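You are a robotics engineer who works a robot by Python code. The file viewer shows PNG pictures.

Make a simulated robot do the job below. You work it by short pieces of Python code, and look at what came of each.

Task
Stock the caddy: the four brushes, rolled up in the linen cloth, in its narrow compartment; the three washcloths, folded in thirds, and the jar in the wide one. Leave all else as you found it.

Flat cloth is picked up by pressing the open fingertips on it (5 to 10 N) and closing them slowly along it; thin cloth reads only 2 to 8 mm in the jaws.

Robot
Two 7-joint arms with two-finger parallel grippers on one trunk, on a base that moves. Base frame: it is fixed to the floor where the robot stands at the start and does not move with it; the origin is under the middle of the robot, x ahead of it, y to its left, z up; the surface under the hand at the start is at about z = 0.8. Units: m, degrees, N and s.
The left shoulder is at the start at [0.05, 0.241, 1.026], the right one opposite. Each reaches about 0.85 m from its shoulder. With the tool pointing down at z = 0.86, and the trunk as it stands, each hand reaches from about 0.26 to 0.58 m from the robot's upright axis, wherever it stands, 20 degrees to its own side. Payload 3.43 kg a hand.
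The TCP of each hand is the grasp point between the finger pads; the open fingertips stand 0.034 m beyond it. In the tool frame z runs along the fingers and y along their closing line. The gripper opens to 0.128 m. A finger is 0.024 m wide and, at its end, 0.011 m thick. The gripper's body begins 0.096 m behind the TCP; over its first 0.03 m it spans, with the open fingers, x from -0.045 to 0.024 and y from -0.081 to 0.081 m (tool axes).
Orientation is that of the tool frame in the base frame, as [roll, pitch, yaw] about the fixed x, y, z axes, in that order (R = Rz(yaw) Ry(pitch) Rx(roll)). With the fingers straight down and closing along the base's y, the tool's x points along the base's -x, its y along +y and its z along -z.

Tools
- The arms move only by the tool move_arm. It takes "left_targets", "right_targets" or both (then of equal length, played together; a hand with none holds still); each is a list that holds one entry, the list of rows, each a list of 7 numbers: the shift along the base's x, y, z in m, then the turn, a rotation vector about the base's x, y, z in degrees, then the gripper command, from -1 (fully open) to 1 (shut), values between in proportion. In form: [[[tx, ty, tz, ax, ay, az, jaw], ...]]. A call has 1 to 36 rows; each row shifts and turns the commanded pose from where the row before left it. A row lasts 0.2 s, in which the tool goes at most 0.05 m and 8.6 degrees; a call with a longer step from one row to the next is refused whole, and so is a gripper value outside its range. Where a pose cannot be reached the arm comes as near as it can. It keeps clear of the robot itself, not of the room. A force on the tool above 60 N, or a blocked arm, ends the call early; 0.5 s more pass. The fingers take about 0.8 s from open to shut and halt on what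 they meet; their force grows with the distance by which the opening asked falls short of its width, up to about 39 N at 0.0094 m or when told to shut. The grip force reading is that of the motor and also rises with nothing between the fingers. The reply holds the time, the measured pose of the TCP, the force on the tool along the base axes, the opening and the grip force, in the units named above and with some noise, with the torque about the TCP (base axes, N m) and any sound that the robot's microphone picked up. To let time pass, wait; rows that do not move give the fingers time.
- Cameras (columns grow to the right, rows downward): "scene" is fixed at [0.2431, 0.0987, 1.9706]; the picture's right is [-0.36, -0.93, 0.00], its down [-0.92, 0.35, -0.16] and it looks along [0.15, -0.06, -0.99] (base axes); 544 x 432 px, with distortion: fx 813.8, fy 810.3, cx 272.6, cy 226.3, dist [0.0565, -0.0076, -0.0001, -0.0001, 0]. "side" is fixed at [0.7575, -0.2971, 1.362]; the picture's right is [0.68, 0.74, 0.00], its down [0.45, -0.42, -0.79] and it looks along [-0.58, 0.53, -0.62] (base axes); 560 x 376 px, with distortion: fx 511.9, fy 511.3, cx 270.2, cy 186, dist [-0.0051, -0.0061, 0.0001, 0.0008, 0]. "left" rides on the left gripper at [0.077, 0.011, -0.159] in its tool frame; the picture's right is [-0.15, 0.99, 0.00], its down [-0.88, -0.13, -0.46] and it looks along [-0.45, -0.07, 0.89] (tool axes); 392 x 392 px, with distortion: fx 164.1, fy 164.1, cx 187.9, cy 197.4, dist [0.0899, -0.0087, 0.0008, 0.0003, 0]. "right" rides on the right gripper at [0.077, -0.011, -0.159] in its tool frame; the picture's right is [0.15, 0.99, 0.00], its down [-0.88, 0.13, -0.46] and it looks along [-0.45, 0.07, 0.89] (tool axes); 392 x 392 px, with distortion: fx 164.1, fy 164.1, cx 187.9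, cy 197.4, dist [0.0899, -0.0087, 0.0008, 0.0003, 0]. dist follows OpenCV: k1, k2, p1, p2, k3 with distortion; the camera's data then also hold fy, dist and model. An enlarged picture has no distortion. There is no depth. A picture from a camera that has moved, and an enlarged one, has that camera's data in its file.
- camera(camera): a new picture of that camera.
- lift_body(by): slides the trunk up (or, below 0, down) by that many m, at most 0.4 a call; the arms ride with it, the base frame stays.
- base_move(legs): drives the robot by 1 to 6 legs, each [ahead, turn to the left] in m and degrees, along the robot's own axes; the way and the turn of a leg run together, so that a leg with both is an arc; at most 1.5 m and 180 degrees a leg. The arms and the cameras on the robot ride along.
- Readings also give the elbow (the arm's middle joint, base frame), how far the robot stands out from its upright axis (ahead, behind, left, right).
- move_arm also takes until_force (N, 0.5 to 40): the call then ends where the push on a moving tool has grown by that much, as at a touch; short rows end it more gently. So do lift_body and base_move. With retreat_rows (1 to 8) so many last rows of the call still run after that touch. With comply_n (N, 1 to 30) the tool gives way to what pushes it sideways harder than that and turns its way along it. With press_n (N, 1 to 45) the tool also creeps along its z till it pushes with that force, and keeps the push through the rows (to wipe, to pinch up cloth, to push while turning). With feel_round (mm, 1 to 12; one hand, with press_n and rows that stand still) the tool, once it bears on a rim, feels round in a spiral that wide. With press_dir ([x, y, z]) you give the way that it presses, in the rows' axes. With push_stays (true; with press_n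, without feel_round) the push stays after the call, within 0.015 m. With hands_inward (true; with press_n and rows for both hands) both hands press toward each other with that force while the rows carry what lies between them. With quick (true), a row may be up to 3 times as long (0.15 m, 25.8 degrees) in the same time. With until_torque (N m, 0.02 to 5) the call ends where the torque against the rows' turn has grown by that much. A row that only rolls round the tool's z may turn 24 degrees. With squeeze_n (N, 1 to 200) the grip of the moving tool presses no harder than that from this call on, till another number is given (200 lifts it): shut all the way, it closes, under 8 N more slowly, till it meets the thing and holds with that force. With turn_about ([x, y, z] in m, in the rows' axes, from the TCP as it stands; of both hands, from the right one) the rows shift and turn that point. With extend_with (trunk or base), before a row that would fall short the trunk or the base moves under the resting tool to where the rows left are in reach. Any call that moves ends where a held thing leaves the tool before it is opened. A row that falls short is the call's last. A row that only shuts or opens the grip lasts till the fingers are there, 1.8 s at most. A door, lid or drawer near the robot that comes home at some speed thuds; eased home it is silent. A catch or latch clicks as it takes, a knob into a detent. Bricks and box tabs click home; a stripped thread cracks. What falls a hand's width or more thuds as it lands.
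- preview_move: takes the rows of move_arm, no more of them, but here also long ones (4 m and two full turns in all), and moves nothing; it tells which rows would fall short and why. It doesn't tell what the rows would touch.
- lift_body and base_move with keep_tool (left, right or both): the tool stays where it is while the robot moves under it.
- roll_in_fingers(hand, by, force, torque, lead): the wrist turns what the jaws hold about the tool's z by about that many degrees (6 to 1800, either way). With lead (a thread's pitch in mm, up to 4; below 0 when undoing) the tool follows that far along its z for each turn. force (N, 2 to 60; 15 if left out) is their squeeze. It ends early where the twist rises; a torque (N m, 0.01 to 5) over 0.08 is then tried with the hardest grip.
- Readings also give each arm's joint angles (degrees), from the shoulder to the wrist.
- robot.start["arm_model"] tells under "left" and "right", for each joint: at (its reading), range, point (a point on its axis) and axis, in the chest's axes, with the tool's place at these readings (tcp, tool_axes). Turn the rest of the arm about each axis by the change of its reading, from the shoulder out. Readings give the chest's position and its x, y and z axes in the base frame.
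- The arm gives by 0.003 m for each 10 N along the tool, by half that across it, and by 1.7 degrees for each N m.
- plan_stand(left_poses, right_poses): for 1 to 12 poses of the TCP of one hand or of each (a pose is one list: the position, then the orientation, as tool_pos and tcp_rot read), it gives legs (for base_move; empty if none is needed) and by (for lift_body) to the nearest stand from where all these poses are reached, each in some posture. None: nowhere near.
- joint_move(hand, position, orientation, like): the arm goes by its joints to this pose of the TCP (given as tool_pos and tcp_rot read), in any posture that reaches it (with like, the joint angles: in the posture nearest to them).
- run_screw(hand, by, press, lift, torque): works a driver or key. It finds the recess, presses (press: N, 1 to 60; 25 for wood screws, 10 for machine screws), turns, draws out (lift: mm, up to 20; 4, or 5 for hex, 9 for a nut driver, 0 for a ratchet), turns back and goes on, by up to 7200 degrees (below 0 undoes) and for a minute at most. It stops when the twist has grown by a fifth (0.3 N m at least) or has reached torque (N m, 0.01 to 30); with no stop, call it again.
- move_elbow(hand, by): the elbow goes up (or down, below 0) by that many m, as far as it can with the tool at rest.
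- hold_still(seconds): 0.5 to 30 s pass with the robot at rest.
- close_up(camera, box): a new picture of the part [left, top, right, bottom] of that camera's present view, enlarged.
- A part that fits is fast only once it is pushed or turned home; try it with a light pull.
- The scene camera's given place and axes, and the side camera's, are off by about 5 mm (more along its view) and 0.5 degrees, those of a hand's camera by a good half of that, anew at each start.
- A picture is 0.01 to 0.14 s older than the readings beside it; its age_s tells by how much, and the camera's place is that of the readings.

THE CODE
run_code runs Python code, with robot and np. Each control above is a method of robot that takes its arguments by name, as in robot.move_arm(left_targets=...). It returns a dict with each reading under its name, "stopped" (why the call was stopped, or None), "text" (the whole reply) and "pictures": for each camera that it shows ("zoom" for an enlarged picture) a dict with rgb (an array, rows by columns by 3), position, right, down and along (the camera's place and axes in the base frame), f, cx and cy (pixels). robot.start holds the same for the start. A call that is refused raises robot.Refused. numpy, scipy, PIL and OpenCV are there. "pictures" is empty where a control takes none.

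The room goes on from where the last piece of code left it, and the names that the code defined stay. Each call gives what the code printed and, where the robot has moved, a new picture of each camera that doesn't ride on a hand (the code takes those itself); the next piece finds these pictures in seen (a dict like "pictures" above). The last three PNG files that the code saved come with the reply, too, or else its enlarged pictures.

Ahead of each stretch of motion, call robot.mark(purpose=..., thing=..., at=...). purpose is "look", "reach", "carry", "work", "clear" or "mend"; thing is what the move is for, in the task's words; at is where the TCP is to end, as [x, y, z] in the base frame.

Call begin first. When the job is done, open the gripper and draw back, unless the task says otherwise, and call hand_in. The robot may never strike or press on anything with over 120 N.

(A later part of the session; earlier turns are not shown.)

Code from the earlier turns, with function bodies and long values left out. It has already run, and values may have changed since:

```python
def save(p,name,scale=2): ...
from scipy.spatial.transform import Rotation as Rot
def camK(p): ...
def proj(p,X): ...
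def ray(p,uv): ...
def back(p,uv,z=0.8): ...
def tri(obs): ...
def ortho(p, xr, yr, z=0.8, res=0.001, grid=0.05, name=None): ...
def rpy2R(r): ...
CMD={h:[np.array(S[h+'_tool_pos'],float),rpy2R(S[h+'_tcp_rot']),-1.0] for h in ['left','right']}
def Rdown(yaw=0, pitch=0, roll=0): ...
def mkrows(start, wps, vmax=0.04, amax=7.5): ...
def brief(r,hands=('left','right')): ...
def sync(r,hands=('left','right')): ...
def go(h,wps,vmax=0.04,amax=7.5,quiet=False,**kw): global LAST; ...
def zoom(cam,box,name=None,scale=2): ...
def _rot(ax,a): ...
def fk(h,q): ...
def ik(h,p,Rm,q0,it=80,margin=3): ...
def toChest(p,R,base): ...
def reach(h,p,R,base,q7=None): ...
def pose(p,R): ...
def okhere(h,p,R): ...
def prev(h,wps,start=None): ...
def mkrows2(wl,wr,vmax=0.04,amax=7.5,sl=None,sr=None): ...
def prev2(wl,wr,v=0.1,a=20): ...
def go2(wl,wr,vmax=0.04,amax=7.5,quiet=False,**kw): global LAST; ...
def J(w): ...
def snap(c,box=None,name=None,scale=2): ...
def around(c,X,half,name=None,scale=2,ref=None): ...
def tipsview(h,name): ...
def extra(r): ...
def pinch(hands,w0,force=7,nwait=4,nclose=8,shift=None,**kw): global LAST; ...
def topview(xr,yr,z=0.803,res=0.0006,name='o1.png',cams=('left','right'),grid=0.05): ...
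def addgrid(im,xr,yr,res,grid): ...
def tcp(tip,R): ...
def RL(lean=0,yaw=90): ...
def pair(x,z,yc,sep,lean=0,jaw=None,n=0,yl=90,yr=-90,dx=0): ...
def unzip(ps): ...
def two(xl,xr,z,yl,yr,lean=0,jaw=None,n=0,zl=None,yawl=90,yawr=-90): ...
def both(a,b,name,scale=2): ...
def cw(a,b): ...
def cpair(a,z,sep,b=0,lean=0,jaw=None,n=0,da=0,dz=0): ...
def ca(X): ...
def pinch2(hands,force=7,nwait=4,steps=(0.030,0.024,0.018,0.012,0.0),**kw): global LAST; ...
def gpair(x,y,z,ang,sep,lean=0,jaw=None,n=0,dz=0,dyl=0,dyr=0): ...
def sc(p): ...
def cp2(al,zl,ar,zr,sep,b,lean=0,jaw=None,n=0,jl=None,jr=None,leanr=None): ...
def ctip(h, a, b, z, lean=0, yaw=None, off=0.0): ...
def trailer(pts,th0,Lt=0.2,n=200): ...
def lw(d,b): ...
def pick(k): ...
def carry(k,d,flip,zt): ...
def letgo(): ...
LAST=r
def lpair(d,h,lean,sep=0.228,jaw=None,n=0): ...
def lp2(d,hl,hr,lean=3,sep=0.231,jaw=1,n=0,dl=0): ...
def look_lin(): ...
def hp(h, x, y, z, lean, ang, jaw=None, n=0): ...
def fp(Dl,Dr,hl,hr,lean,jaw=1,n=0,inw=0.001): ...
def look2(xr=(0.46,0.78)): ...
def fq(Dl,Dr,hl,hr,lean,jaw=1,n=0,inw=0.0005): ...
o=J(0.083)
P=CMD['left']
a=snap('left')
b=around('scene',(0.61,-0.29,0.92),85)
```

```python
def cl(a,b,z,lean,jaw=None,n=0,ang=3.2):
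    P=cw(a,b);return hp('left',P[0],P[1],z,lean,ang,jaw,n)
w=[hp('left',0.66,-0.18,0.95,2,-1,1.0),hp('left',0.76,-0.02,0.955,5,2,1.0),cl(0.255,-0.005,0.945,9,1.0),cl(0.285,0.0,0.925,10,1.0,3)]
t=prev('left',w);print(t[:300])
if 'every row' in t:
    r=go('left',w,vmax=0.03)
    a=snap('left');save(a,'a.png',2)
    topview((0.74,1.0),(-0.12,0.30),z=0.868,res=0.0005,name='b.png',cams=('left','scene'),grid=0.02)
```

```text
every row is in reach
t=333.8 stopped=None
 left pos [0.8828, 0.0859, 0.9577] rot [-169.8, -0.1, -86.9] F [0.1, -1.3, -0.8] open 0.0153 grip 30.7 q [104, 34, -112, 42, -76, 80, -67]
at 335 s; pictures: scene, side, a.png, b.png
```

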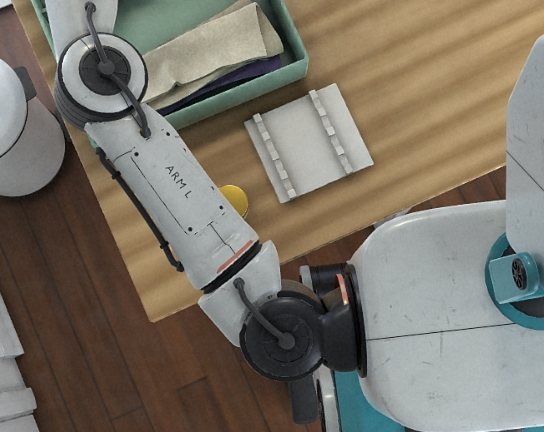

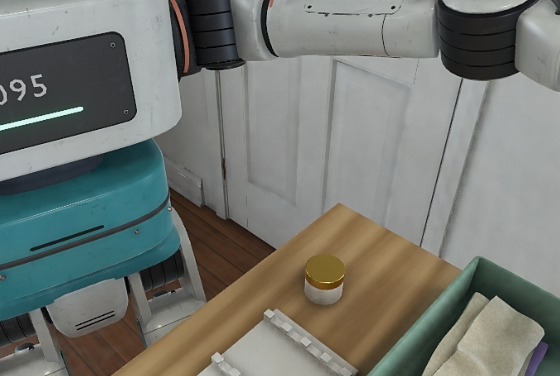

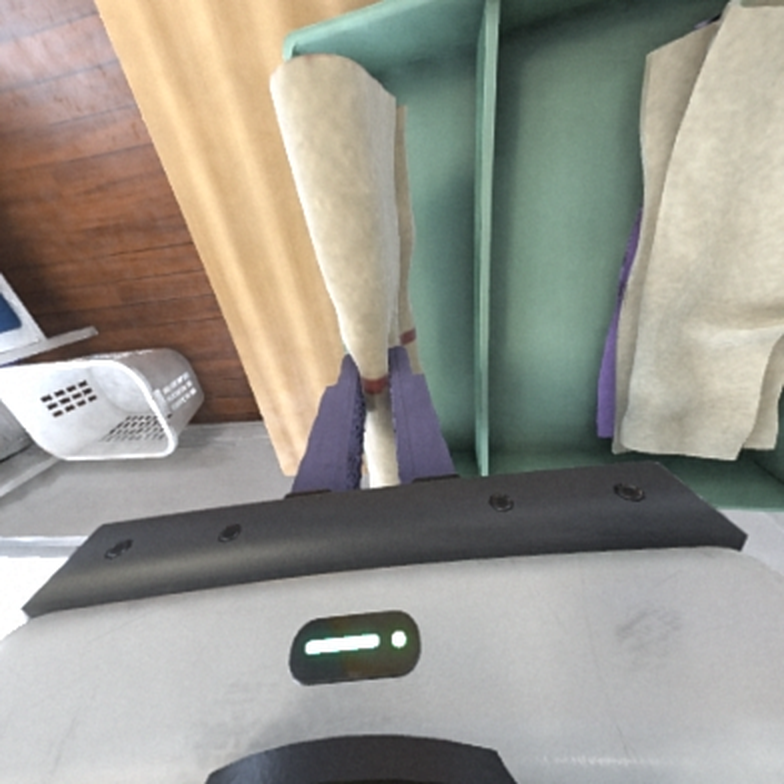

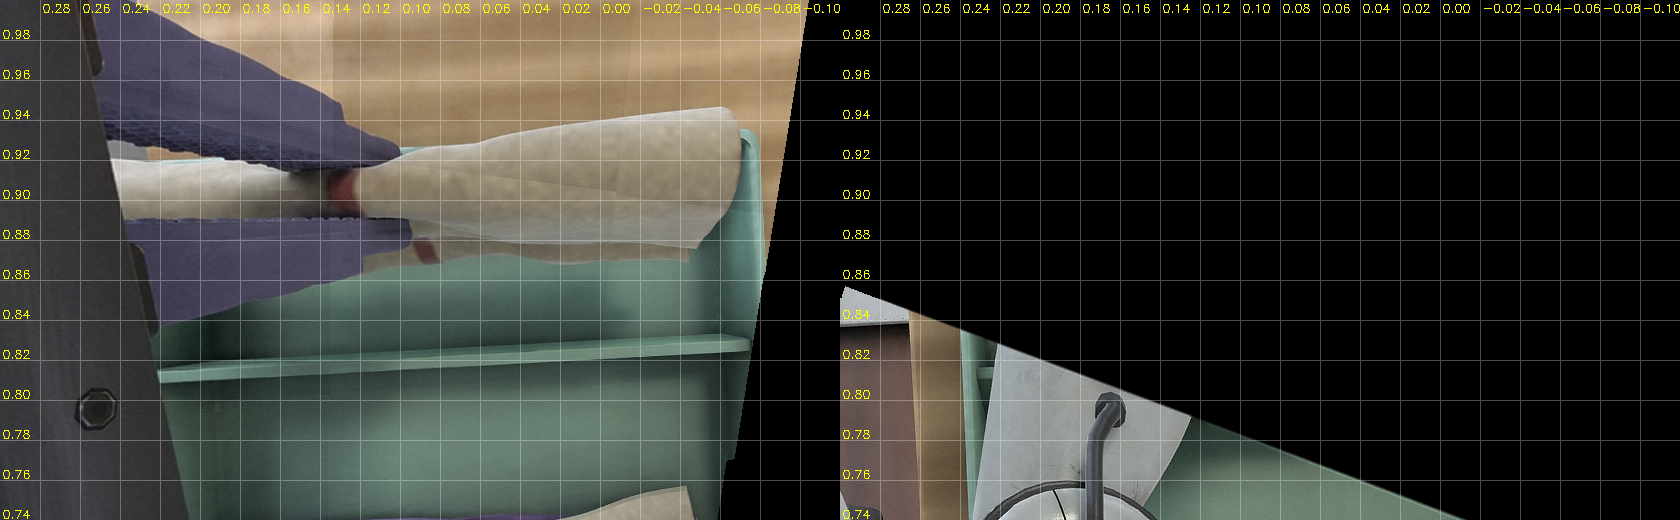

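```python
w=[cl(0.286,0,0.885,9,1.0,3),cl(0.286,0,0.852,7,1.0,3),cl(0.280,0,0.842,6,1.0,2),cl(0.268,0,0.834,5,1.0,2),cl(0.257,0,0.828,4.5,1.0,2)]
t=prev('left',w);print(t[:300])
if 'every row' in t:
    robot.mark(purpose='carry',thing='linen roll with the four brushes',at=[0.858,0.085,0.862])
    r=go('left',w,vmax=0.015)
    a=snap('left');save(a,'a.png',2)
    c=zoom('left',[110,0,290,180],'c.png',2)
```

```text
every row is in reach
t=337.9 stopped=None
 left pos [0.858, 0.0841, 0.861] rot [-175.5, -0.3, -86.9] F [0.9, -0.8, -0.7] open 0.0153 grip 29.7 q [95, 35, -112, 44, -75, 76, -66]
at 338 s; pictures: scene, side, a.png, c.png
```

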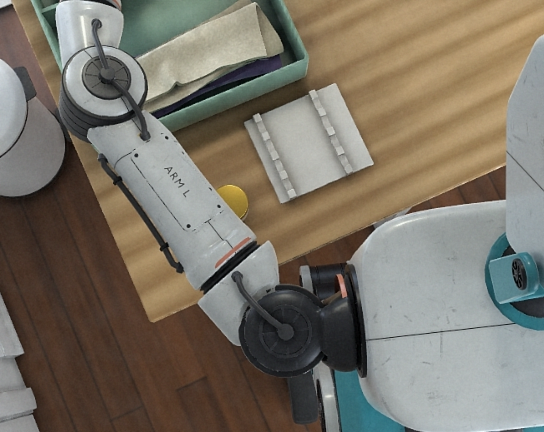

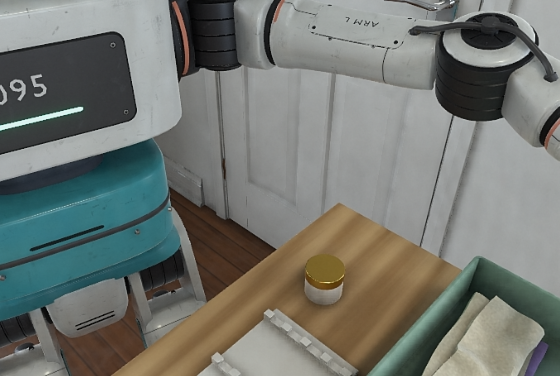

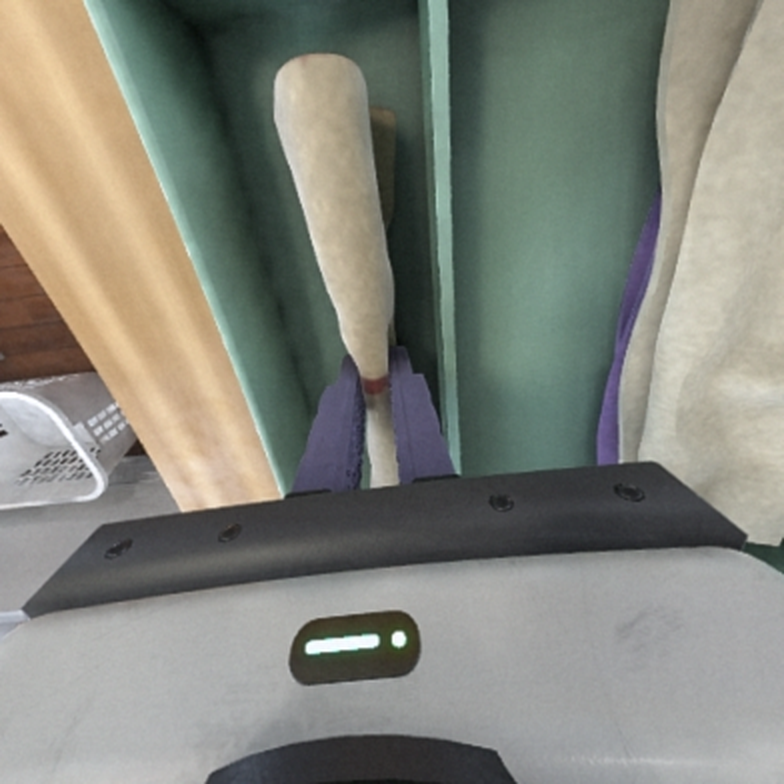

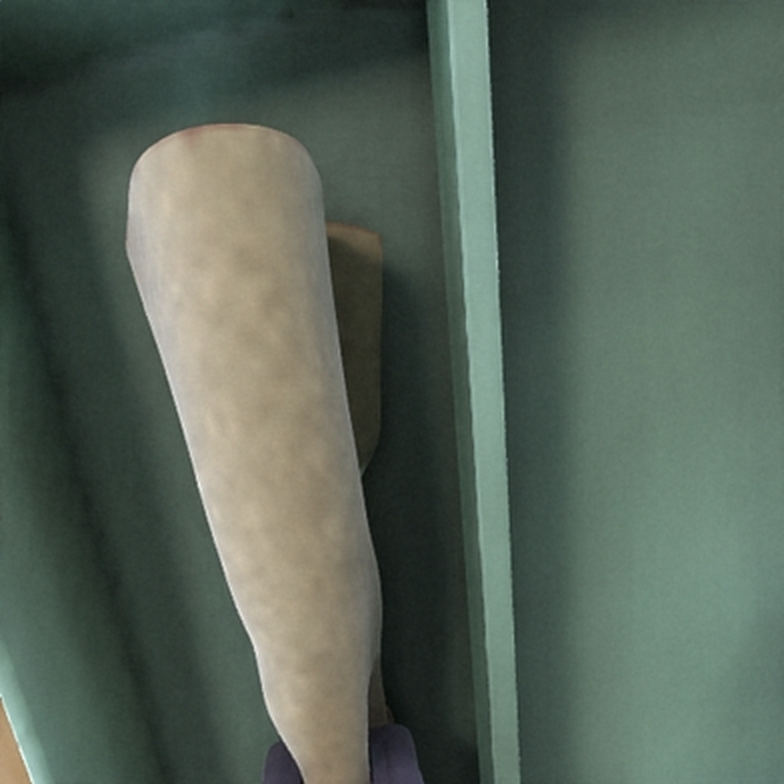

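```python
w=[cl(0.257,0,0.8235,4.5,1.0,2),cl(0.270,0,0.823,5,1.0,3)]
r=go('left',w,vmax=0.01)
robot.mark(purpose='clear',thing='linen roll with the four brushes',at=[0.86,0.085,0.96])
w=[cl(0.268,0,0.823,5,J(0.024),2),cl(0.264,0,0.823,5,J(0.034),2),cl(0.264,0,0.823,5,J(0.038),2)]
r=go('left',w,vmax=0.01)
a=snap('left')
w=[cl(0.264,0,0.85,5,J(0.040),3),cl(0.262,0,0.895,6,J(0.045),3),cl(0.245,0.01,0.95,8,J(0.045),3)]
r=go('left',w,vmax=0.02)
b=snap('left');both(a,b,'a.png',2)
topview((0.76,0.98),(-0.10,0.26),z=0.825,res=0.0004,name='b.png',cams=('left',),grid=0.02)
```

```text
t=339.2 stopped=None
 left pos [0.8701, 0.0853, 0.8569] rot [-175.2, 0.0, -86.9] F [-1.1, -0.7, 0.3] open 0.0153 grip 30.0 q [93, 31, -111, 36, -74, 76, -69]
t=340.5 stopped=None
 left pos [0.8645, 0.0848, 0.8565] rot [-175.0, -0.2, -87.0] F [0.1, -2.8, -1.0] open 0.0384 grip 0.2 q [94, 34, -111, 41, -75, 75, -67]
t=342.8 stopped=None
 left pos [0.8432, 0.0937, 0.9838] rot [-171.9, 0.1, -86.9] F [-0.8, -1.8, -0.7] open 0.0452 grip 0.1 q [110, 41, -113, 56, -76, 84, -61]
at 343 s; pictures: scene, side, a.png, b.png
```

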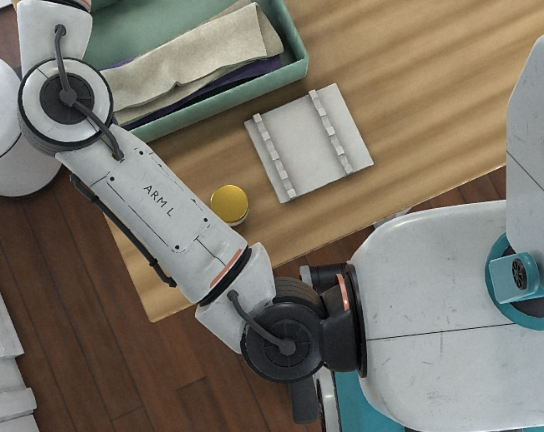

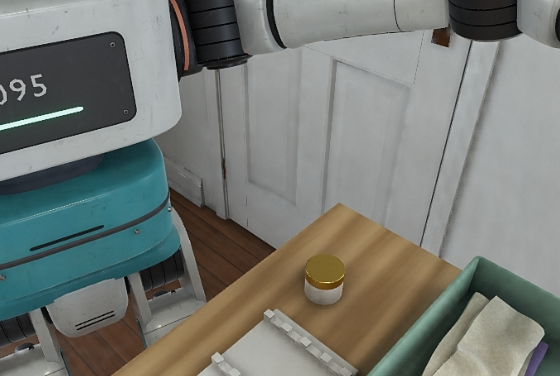

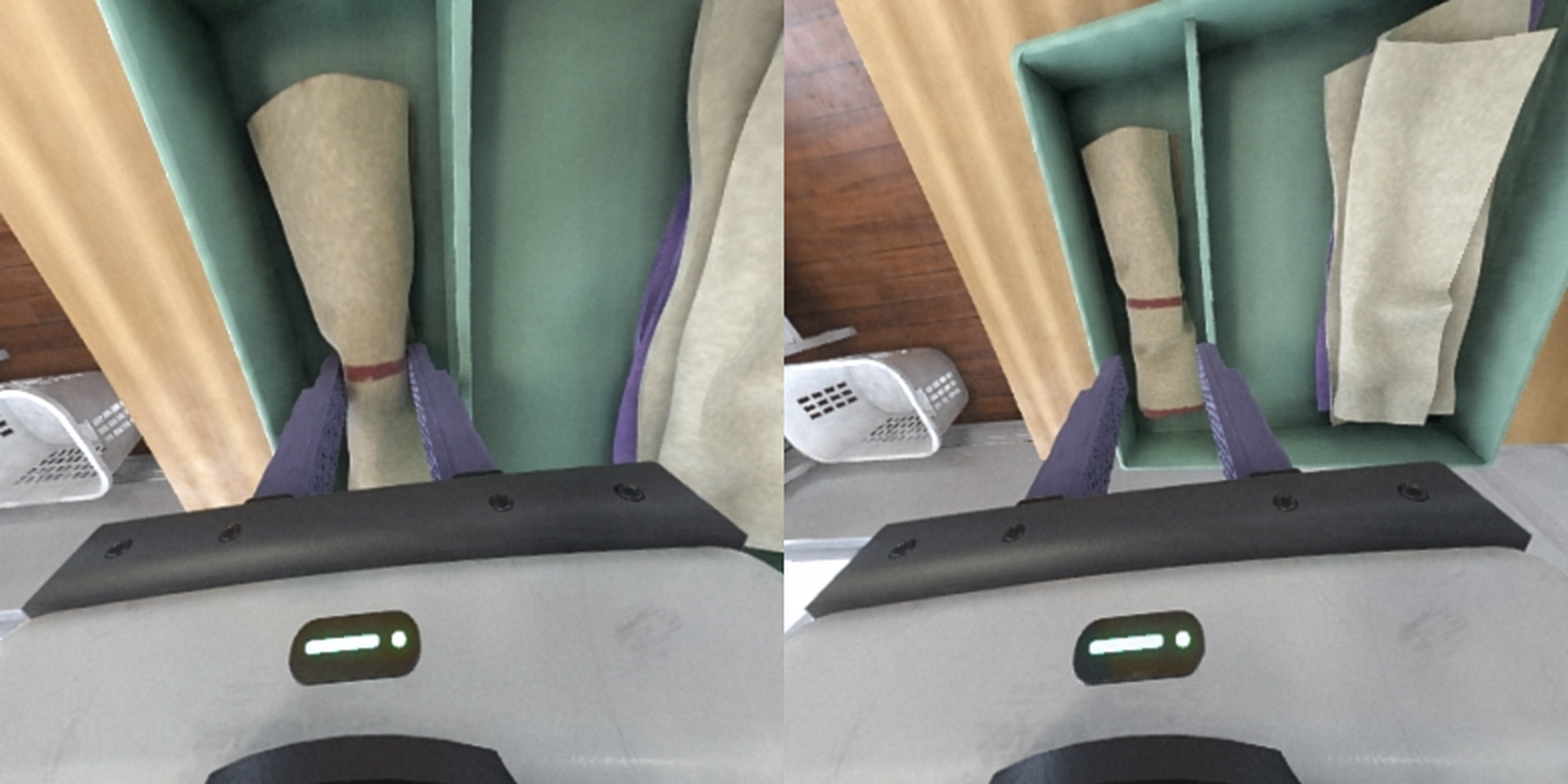

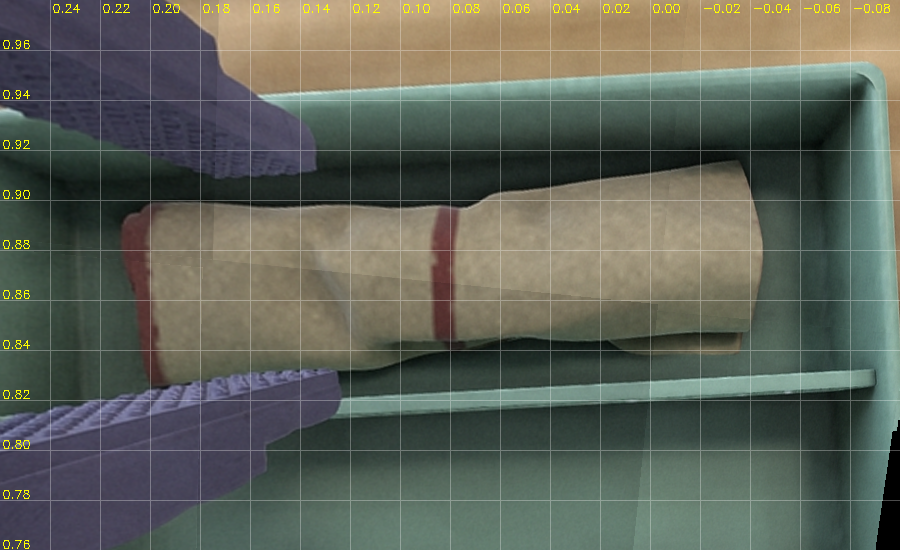

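```python
topview((0.58,0.84),(-0.12,0.26),z=0.845,res=0.0004,name='c.png',cams=('left',),grid=0.02)
topview((0.42,0.78),(-0.98,-0.62),z=0.806,res=0.0004,name='b.png',cams=('right',),grid=0.02)
a=zoom('right',[80,0,260,130],'a.png',2)
```

```text
at 343 s; pictures: c.png, b.png, a.png
```

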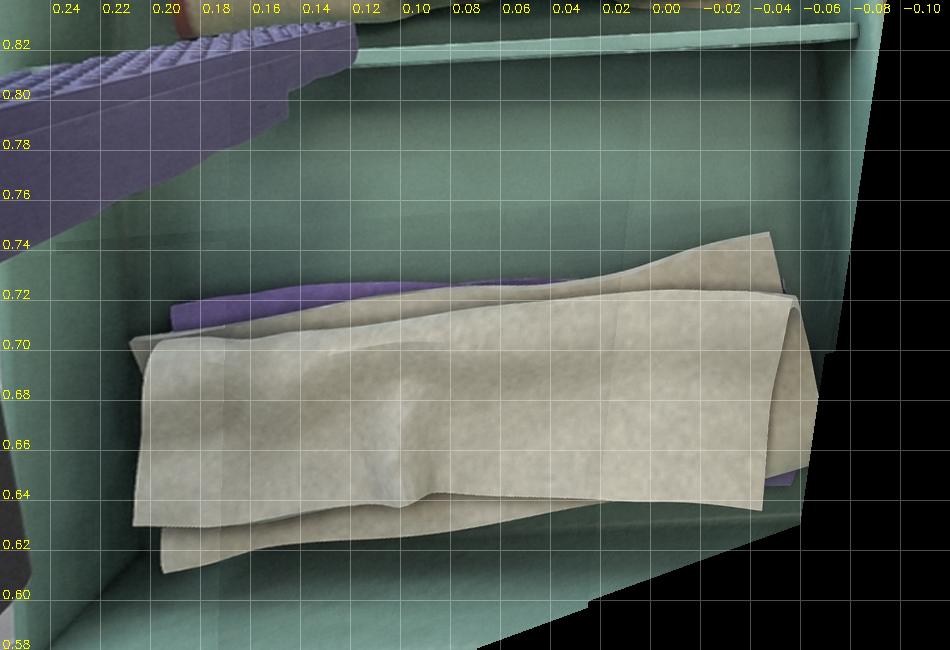

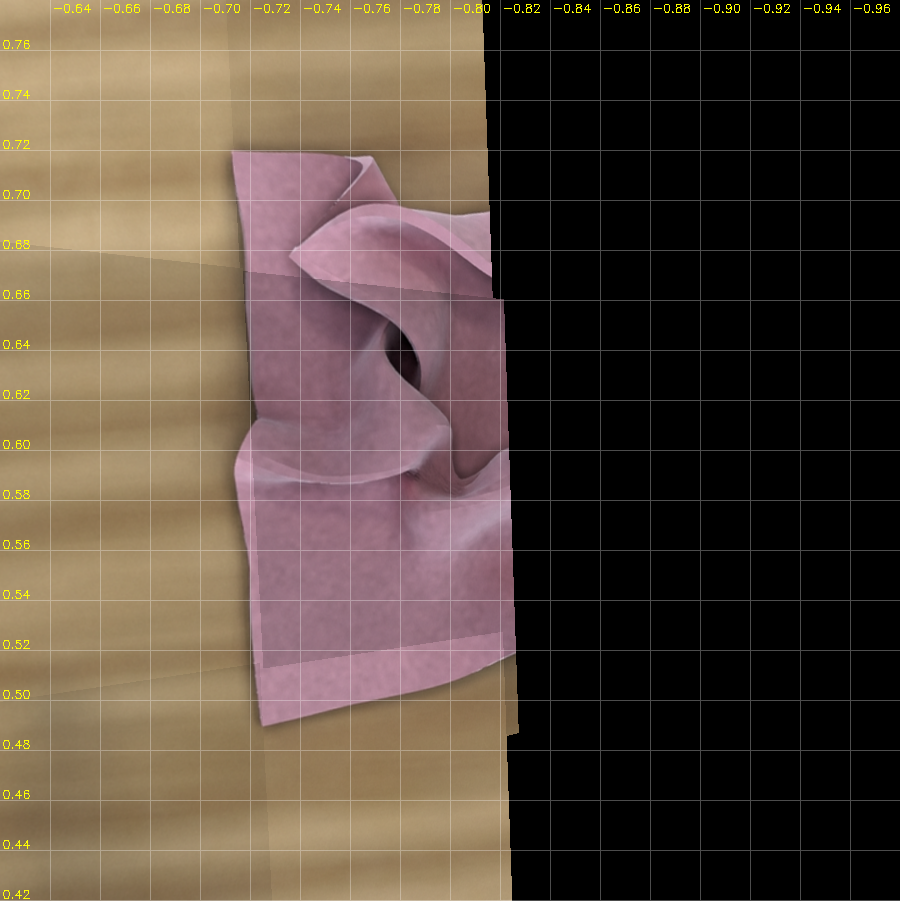

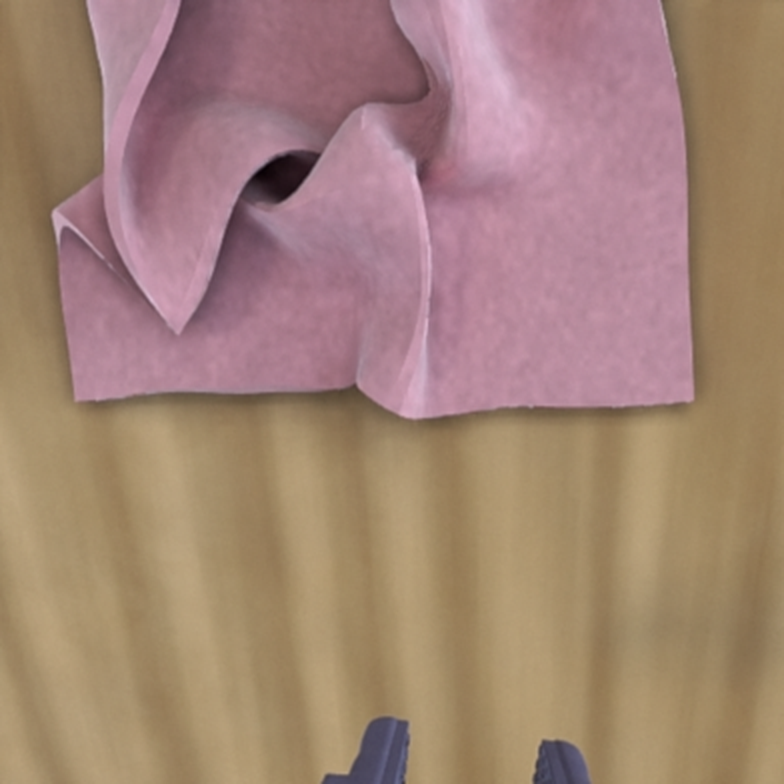

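```python
pts=[(0.704,-0.728),(0.70,-0.60),(0.672,-0.46),(0.61,-0.345),(0.53,-0.255)]
H,A=trailer(pts,-142,0.19)
for i in range(0,200,20): print(np.round(H[i],3),round(A[i]))
print(np.round(H[-1],3),A[-1])
def rp(x,y,z,dyaw,lean,ldir=-30,jaw=1.0,n=0):
    # right hand, start yaw = camera outward; lean toward heading ldir
    Rz=Rot.from_euler('z',ldir,degrees=True)
    R=Rz*Rot.from_euler('y',-lean,degrees=True)*Rz.inv()*Rdown(-270+dyaw)
    return (tcp((x,y,z),R),R,jaw,n)
for ln in (0,4,8,12):
    print(ln,prev('right',[rp(0.704,-0.728,0.86,0,ln),rp(0.704,-0.728,0.803,0,ln)])[:200])
```

```text
[ 0.704 -0.728] -142
[ 0.703 -0.676] -131
[ 0.702 -0.623] -121
[ 0.697 -0.571] -113
[ 0.688 -0.519] -105
[ 0.675 -0.468] -98
[ 0.655 -0.419] -91
[ 0.63  -0.373] -84
[ 0.599 -0.331] -77
[ 0.564 -0.291] -70
[ 0.53  -0.255] -65.02839630280475
0 right hand would fall short: row 2, 3 (row 2: the arm is stretched; short by 0.043 m and 1.0 degrees; no clear posture reaches the last pose from here; it does with the base 0.1 m ahead and 0.0 to the
4 right hand would fall short: row 2, 3 (row 2: the arm is stretched; short by 0.026 m and 1.0 degrees; no clear posture reaches the last pose from here; it does with the base 0.1 m ahead and 0.0 to the
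8 right hand would fall short: row 2, 3 (row 2: the arm is stretched; short by 0.006 m and 0.0 degrees; no clear posture reaches the last pose from here; it does with the base 0.1 m ahead and 0.0 to the
12 every row is in reach
at 343 s; pictures: scene, side
```

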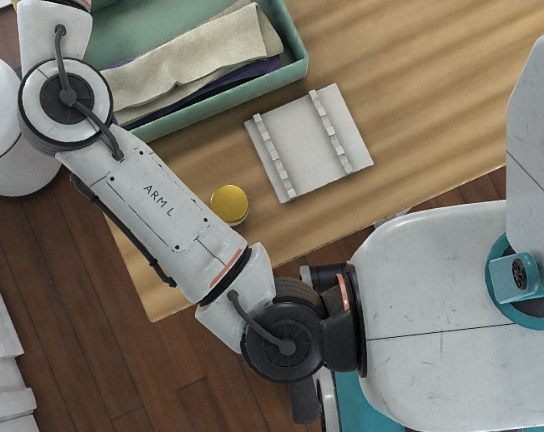

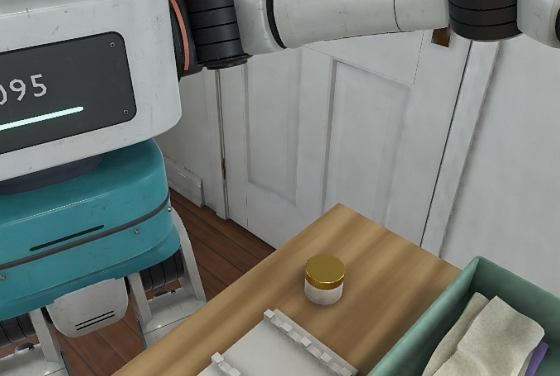

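```python
idx=np.linspace(0,199,25).astype(int)
def dragw(z0):
    W=[]
    for k,i in enumerate(idx[1:],1):
        ln=12*max(0,1-k/10)
        W.append(rp(H[i,0],H[i,1],z0-0.0032*(1-ln/12),A[i]-A[0],ln,n=1))
    return W
s=rp(0.704,-0.728,0.809,0,12)
print(prev('right',[rp(0.704,-0.728,0.86,0,12),s]+dragw(0.809))[:400])
wr=[rp(0.66,-0.70,0.885,0,9),rp(0.704,-0.728,0.84,0,12)]
wl=[hp('left',0.72,0.04,0.965,4,0,J(0.031)),hp('left',0.58,-0.02,0.95,3,-4,J(0.031))]
t=prev2(wl,wr);print(t[:300])
if 'every row' in t:
    robot.mark(purpose='reach',thing='pink washcloth',at=[0.698,-0.724,0.842])
    r=go2(wl,wr,vmax=0.035)
    a=snap('right');save(a,'a.png',2)
    topview((0.44,0.78),(-0.96,-0.66),z=0.806,res=0.0004,name='b.png',cams=('right',),grid=0.02)
```

```text
every row is in reach
every row is in reach
t=345.1 stopped=None
 left pos [0.5775, -0.0202, 0.9832] rot [-176.6, -0.2, -94.1] F [0.2, -1.5, -0.7] open 0.0313 grip 0.0 q [124, 54, -111, 122, -73, 85, -16]
 right pos [0.6979, -0.724, 0.8728] rot [-169.2, -5.8, -90.4] F [0.2, 1.3, 1.9] open 0.0000 grip 28.2 q [92, 32, -107, 32, -78, 72, 75]
['stops so far: 1']
at 345 s; pictures: scene, side, a.png, b.png
```

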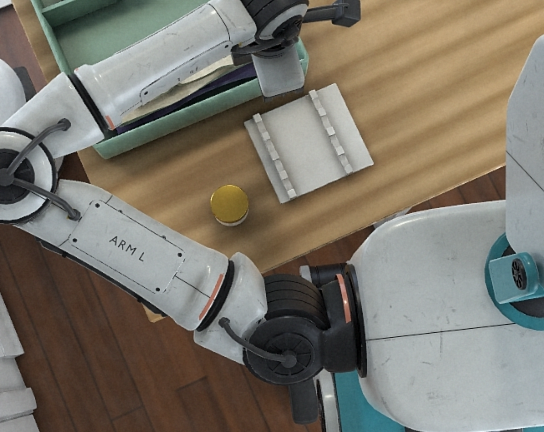

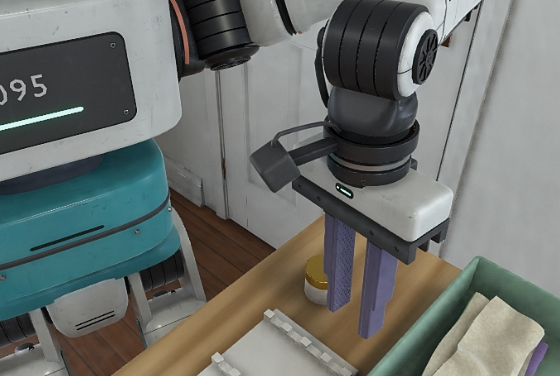

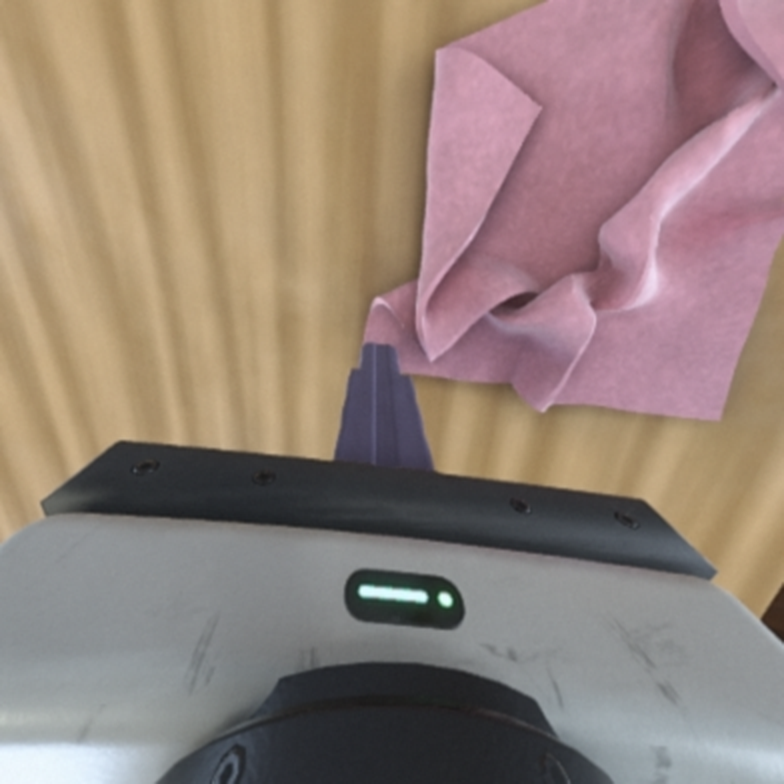

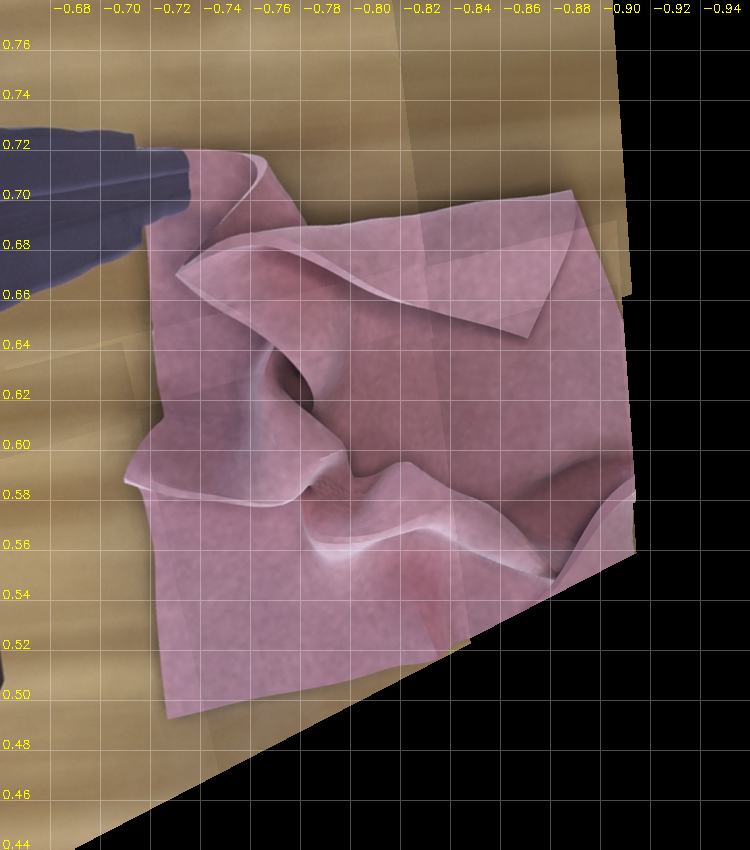

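```python
robot.mark(purpose='reach',thing='pink washcloth',at=[0.698,-0.724,0.842])
r=go('right',[rp(0.704,-0.728,0.809,0,12,n=3)],vmax=0.02)
robot.mark(purpose='carry',thing='pink washcloth',at=[0.53,-0.255,0.838])
s=rp(0.704,-0.728,0.809,0,12,n=3)
r=go('right',[s]+dragw(0.809),vmax=0.04,amax=8,press_n=6,press_dir=[0,0,-1]);extra(r)
a=snap('left');b=snap('right');both(a,b,'a.png',2)
topview((0.40,0.80),(-0.60,-0.18),z=0.806,res=0.0005,name='b.png',cams=('left','right'),grid=0.02)
```

```text
t=346.1 stopped=None
 right pos [0.6977, -0.7236, 0.8412] rot [-169.2, -5.8, -90.4] F [-0.1, -0.2, 1.6] open 0.0000 grip 28.5 q [89, 32, -106, 30, -78, 69, 74]
t=352.0 stopped=None
 right pos [0.5317, -0.2557, 0.8377] rot [-179.9, -0.4, -13.2] F [1.0, -0.2, 6.8] open 0.0000 grip 28.1 q [95, 16, -105, 103, -89, 75, 85]
at 352 s; pictures: scene, side, a.png, b.png
```

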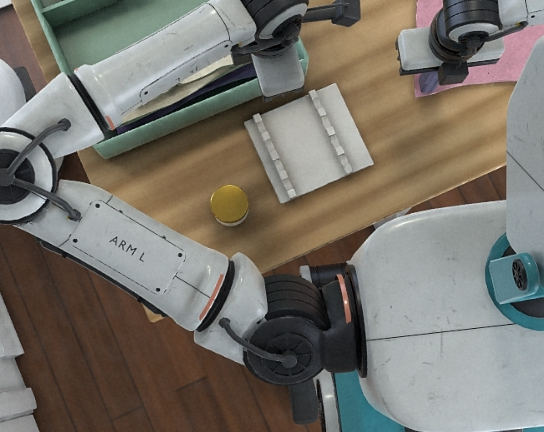

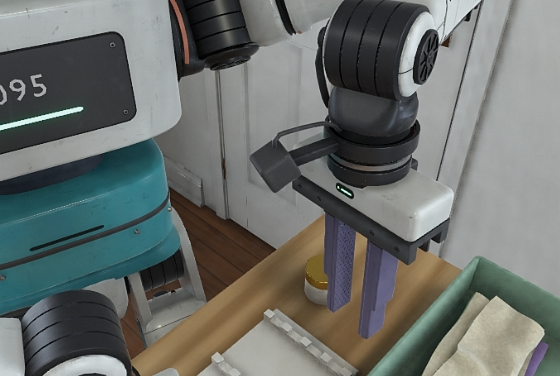

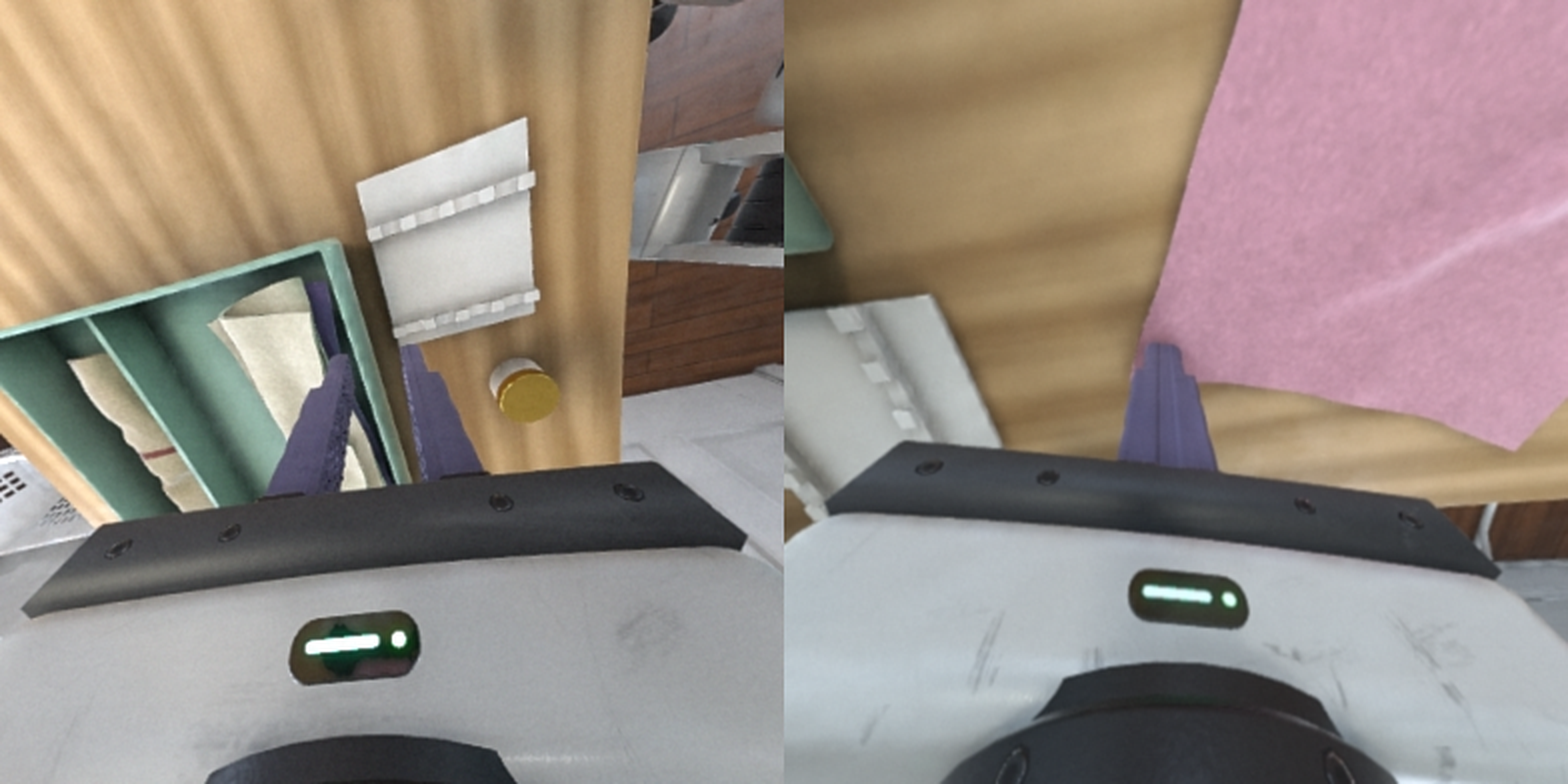

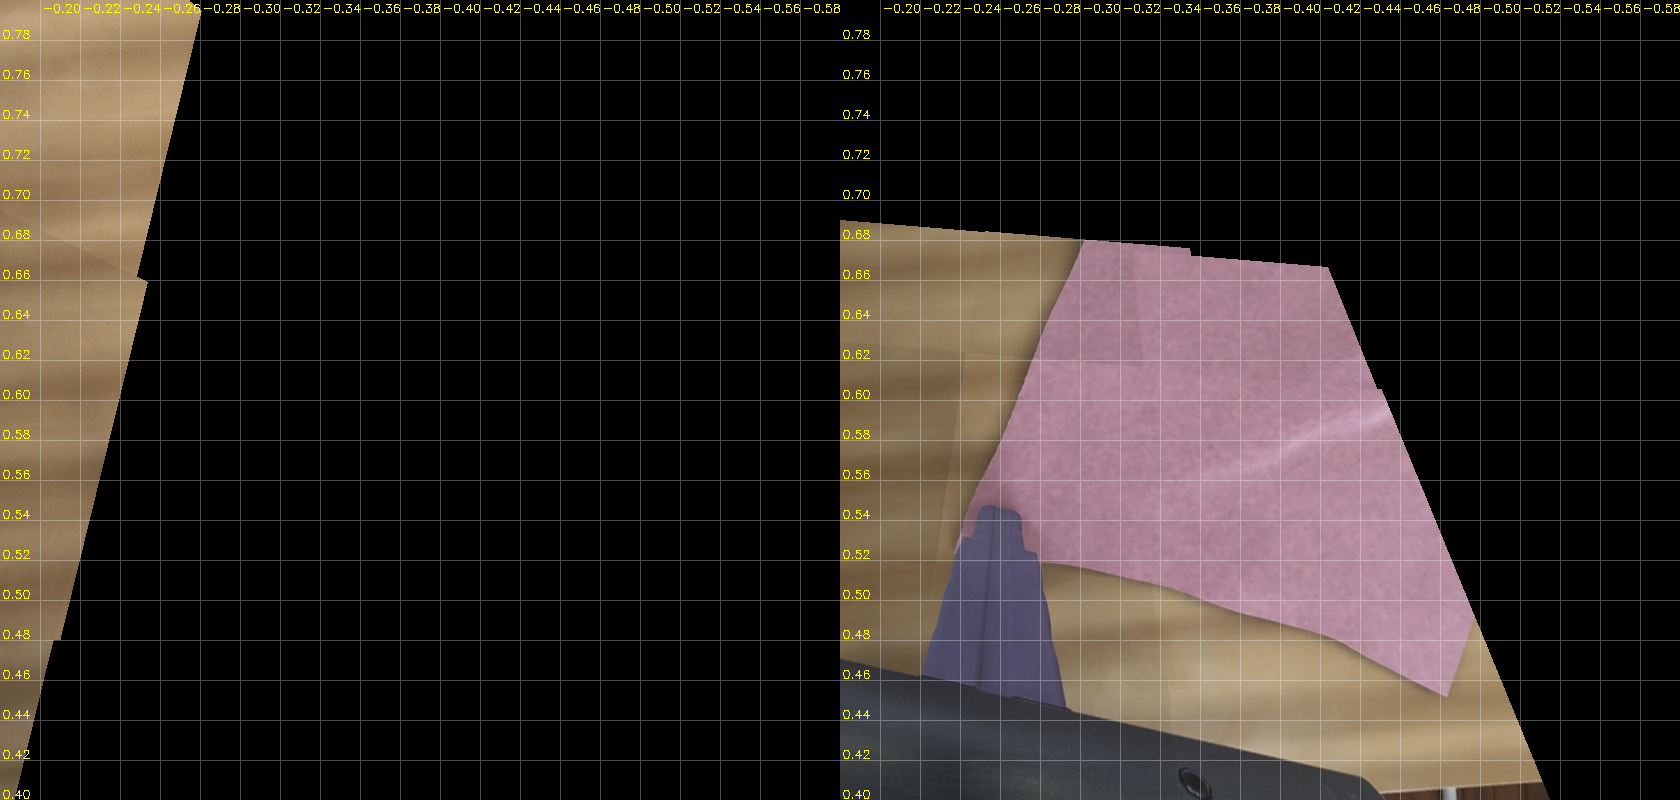

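```python
def hq(h,x,y,z,lean,ang,jaw=None,n=0):
    R=Rot.from_euler('z',ang,degrees=True)*RL(lean,90 if h=='left' else -90)
    return (tcp((x,y,z),R),R,jaw,n)
o=J(0.031)
wr=[rp(0.530,-0.262,0.835,A[-1]-A[0]+6,0,n=2),rp(0.505,-0.36,0.865,A[-1]-A[0]+45,0,jaw=o),hq('right',0.470,-0.475,0.85,3.5,-25,o),hq('right',0.470,-0.475,0.838,3.5,-25,o,1)]
wl=[hq('left',0.578,-0.025,0.95,3,-4,o),hq('left',0.562,-0.10,0.925,3,-7,o),hq('left',0.536,-0.235,0.865,3.5,-12,o),hq('left',0.5315,-0.255,0.838,3.5,-12,o)]
t=prev2(wl,wr);print(t[:400])
if 'every row' in t:
    robot.mark(purpose='reach',thing='pink washcloth',at=[0.53,-0.256,0.84])
    r=go2(wl,wr,vmax=0.035);sync(r)
    a=snap('left');b=snap('right');both(a,b,'a.png',2)
    topview((0.42,0.76),(-0.58,-0.20),z=0.804,res=0.00045,name='b.png',cams=('left','right'),grid=0.02)
```

```text
every row is in reach
t=355.3 stopped=None
 left pos [0.5286, -0.2558, 0.8715] rot [-176.4, -0.3, -102.0] F [0.0, -0.6, -0.5] open 0.0313 grip 0.0 q [107, 7, -111, 101, -80, 68, 2]
 right pos [0.4659, -0.4727, 0.8691] rot [176.4, 0.5, 65.0] F [0.1, 1.0, -1.6] open 0.0309 grip 0.1 q [100, 60, -106, 125, -94, 80, -14]
['stops so far: 1']
at 355 s; pictures: scene, side, a.png, b.png
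```

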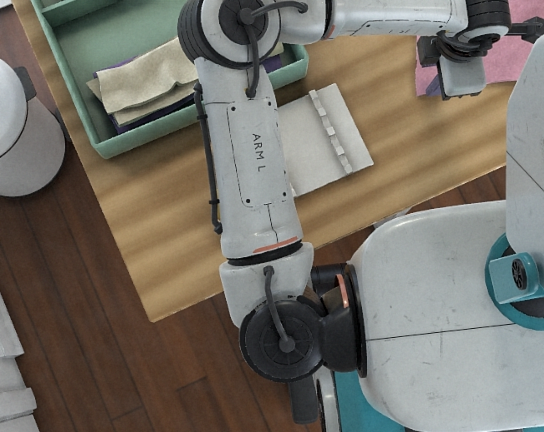

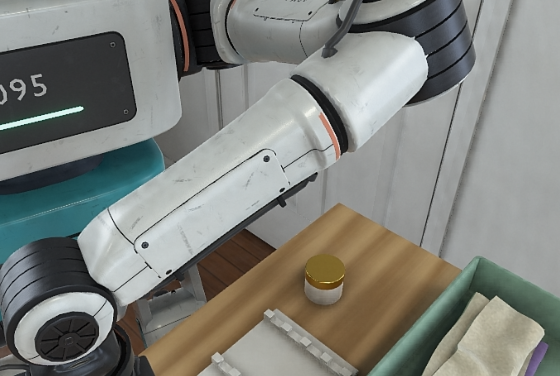

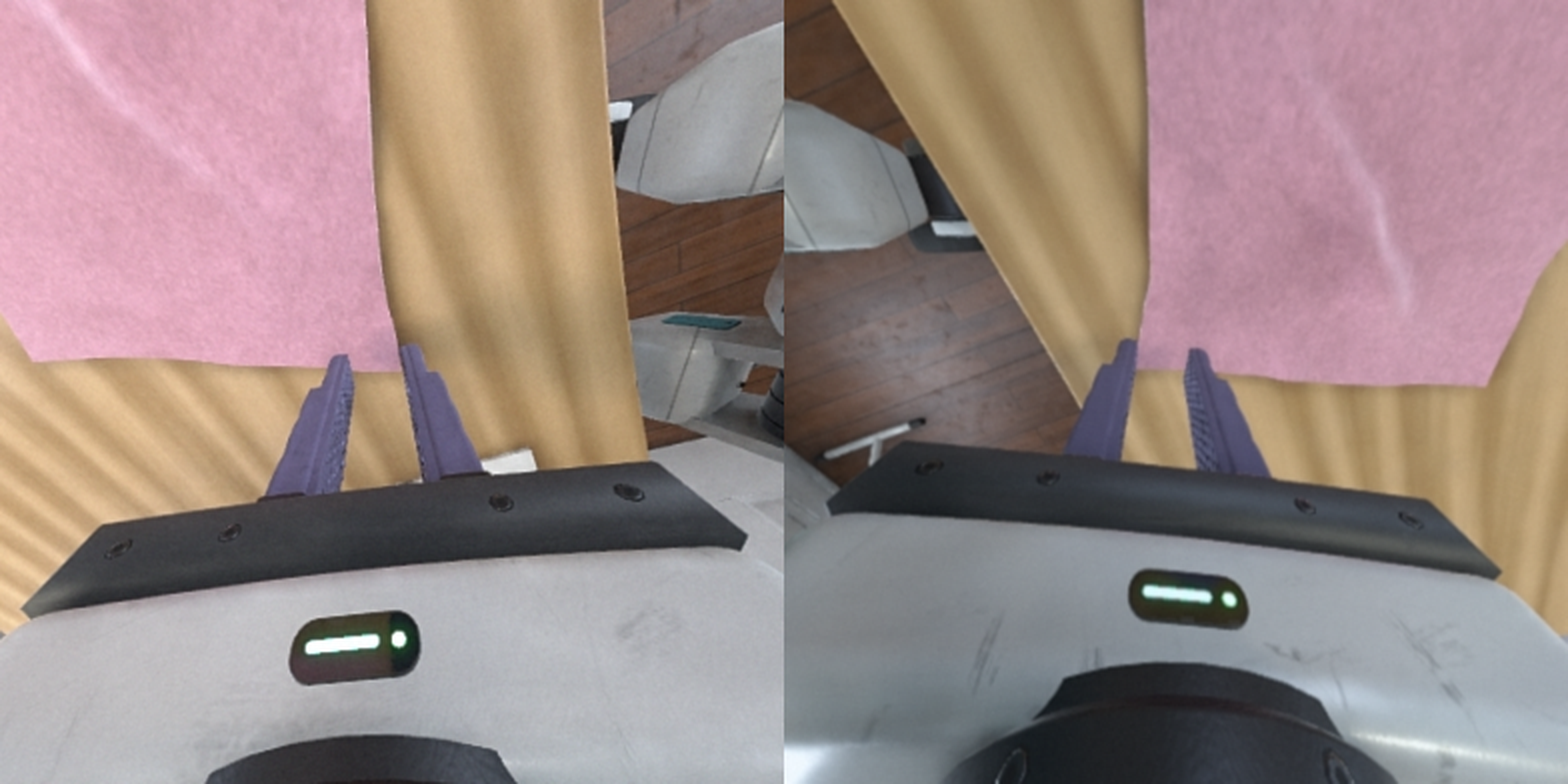

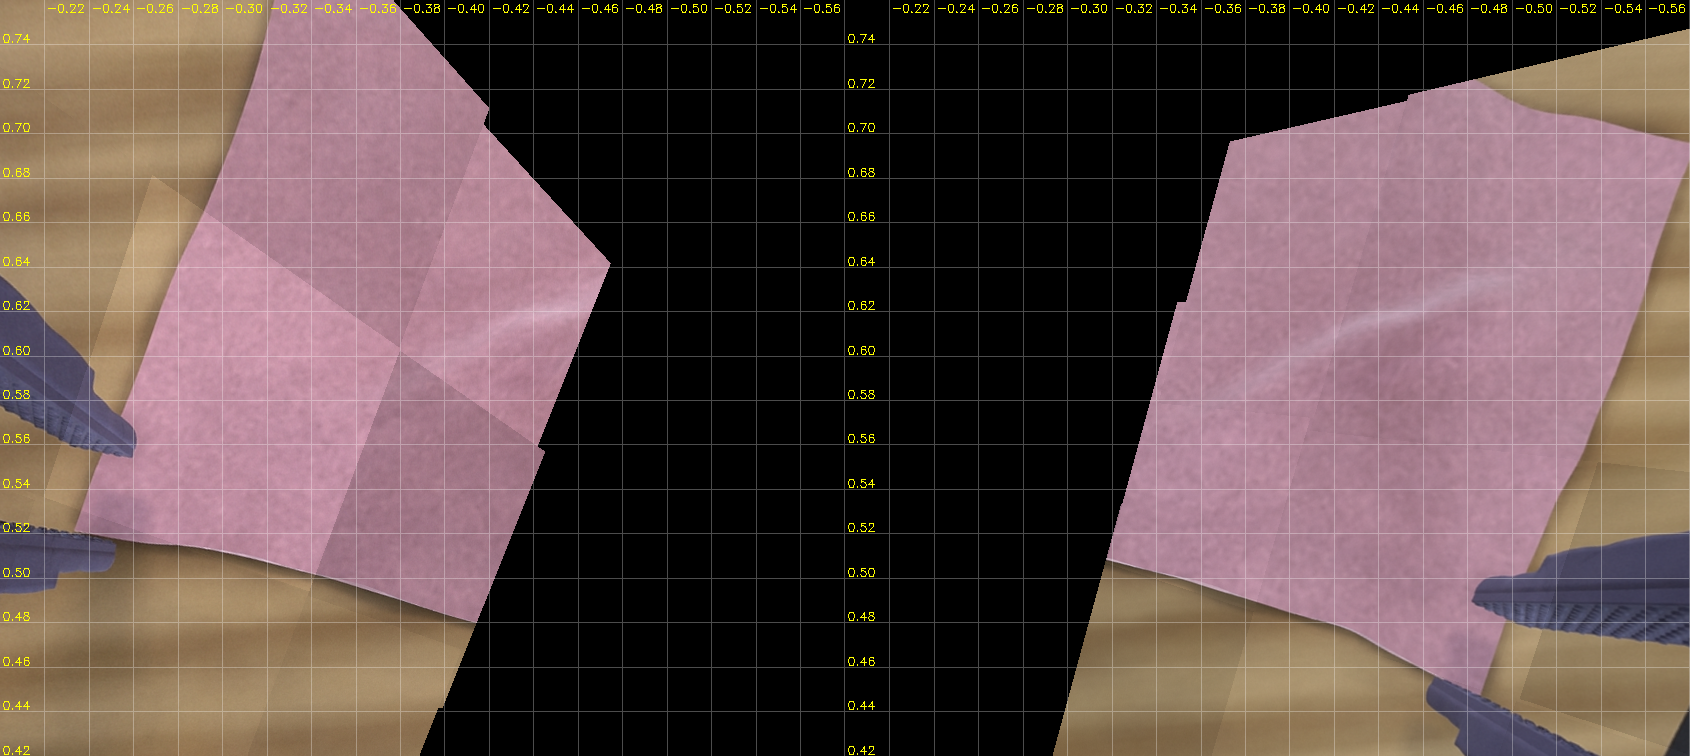

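```python
wl=[hq('left',0.530,-0.2545,0.818,3.5,-10,o),hq('left',0.530,-0.2545,0.8045,3.5,-10,o,2)]
wr=[hq('right',0.4648,-0.4772,0.818,3.5,-27,o),hq('right',0.4648,-0.4772,0.8045,3.5,-27,o,2)]
r=go2(wl,wr,vmax=0.02)
a=zoom('left',[130,110,250,230]);b=zoom('right',[130,110,250,230]);both(a,b,'a.png',2)
```

```text
t=356.3 stopped=None
 left pos [0.5278, -0.254, 0.8384] rot [-176.4, 0.3, -100.2] F [0.3, -1.2, 0.7] open 0.0313 grip 0.0 q [104, 6, -114, 101, -83, 66, 5]
 right pos [0.4632, -0.4763, 0.8388] rot [176.5, 0.0, 63.2] F [0.3, -0.1, 1.1] open 0.0309 grip 0.1 q [96, 60, -108, 124, -98, 77, -12]
['stops so far: 1']
at 356 s; pictures: scene, side, a.png
```

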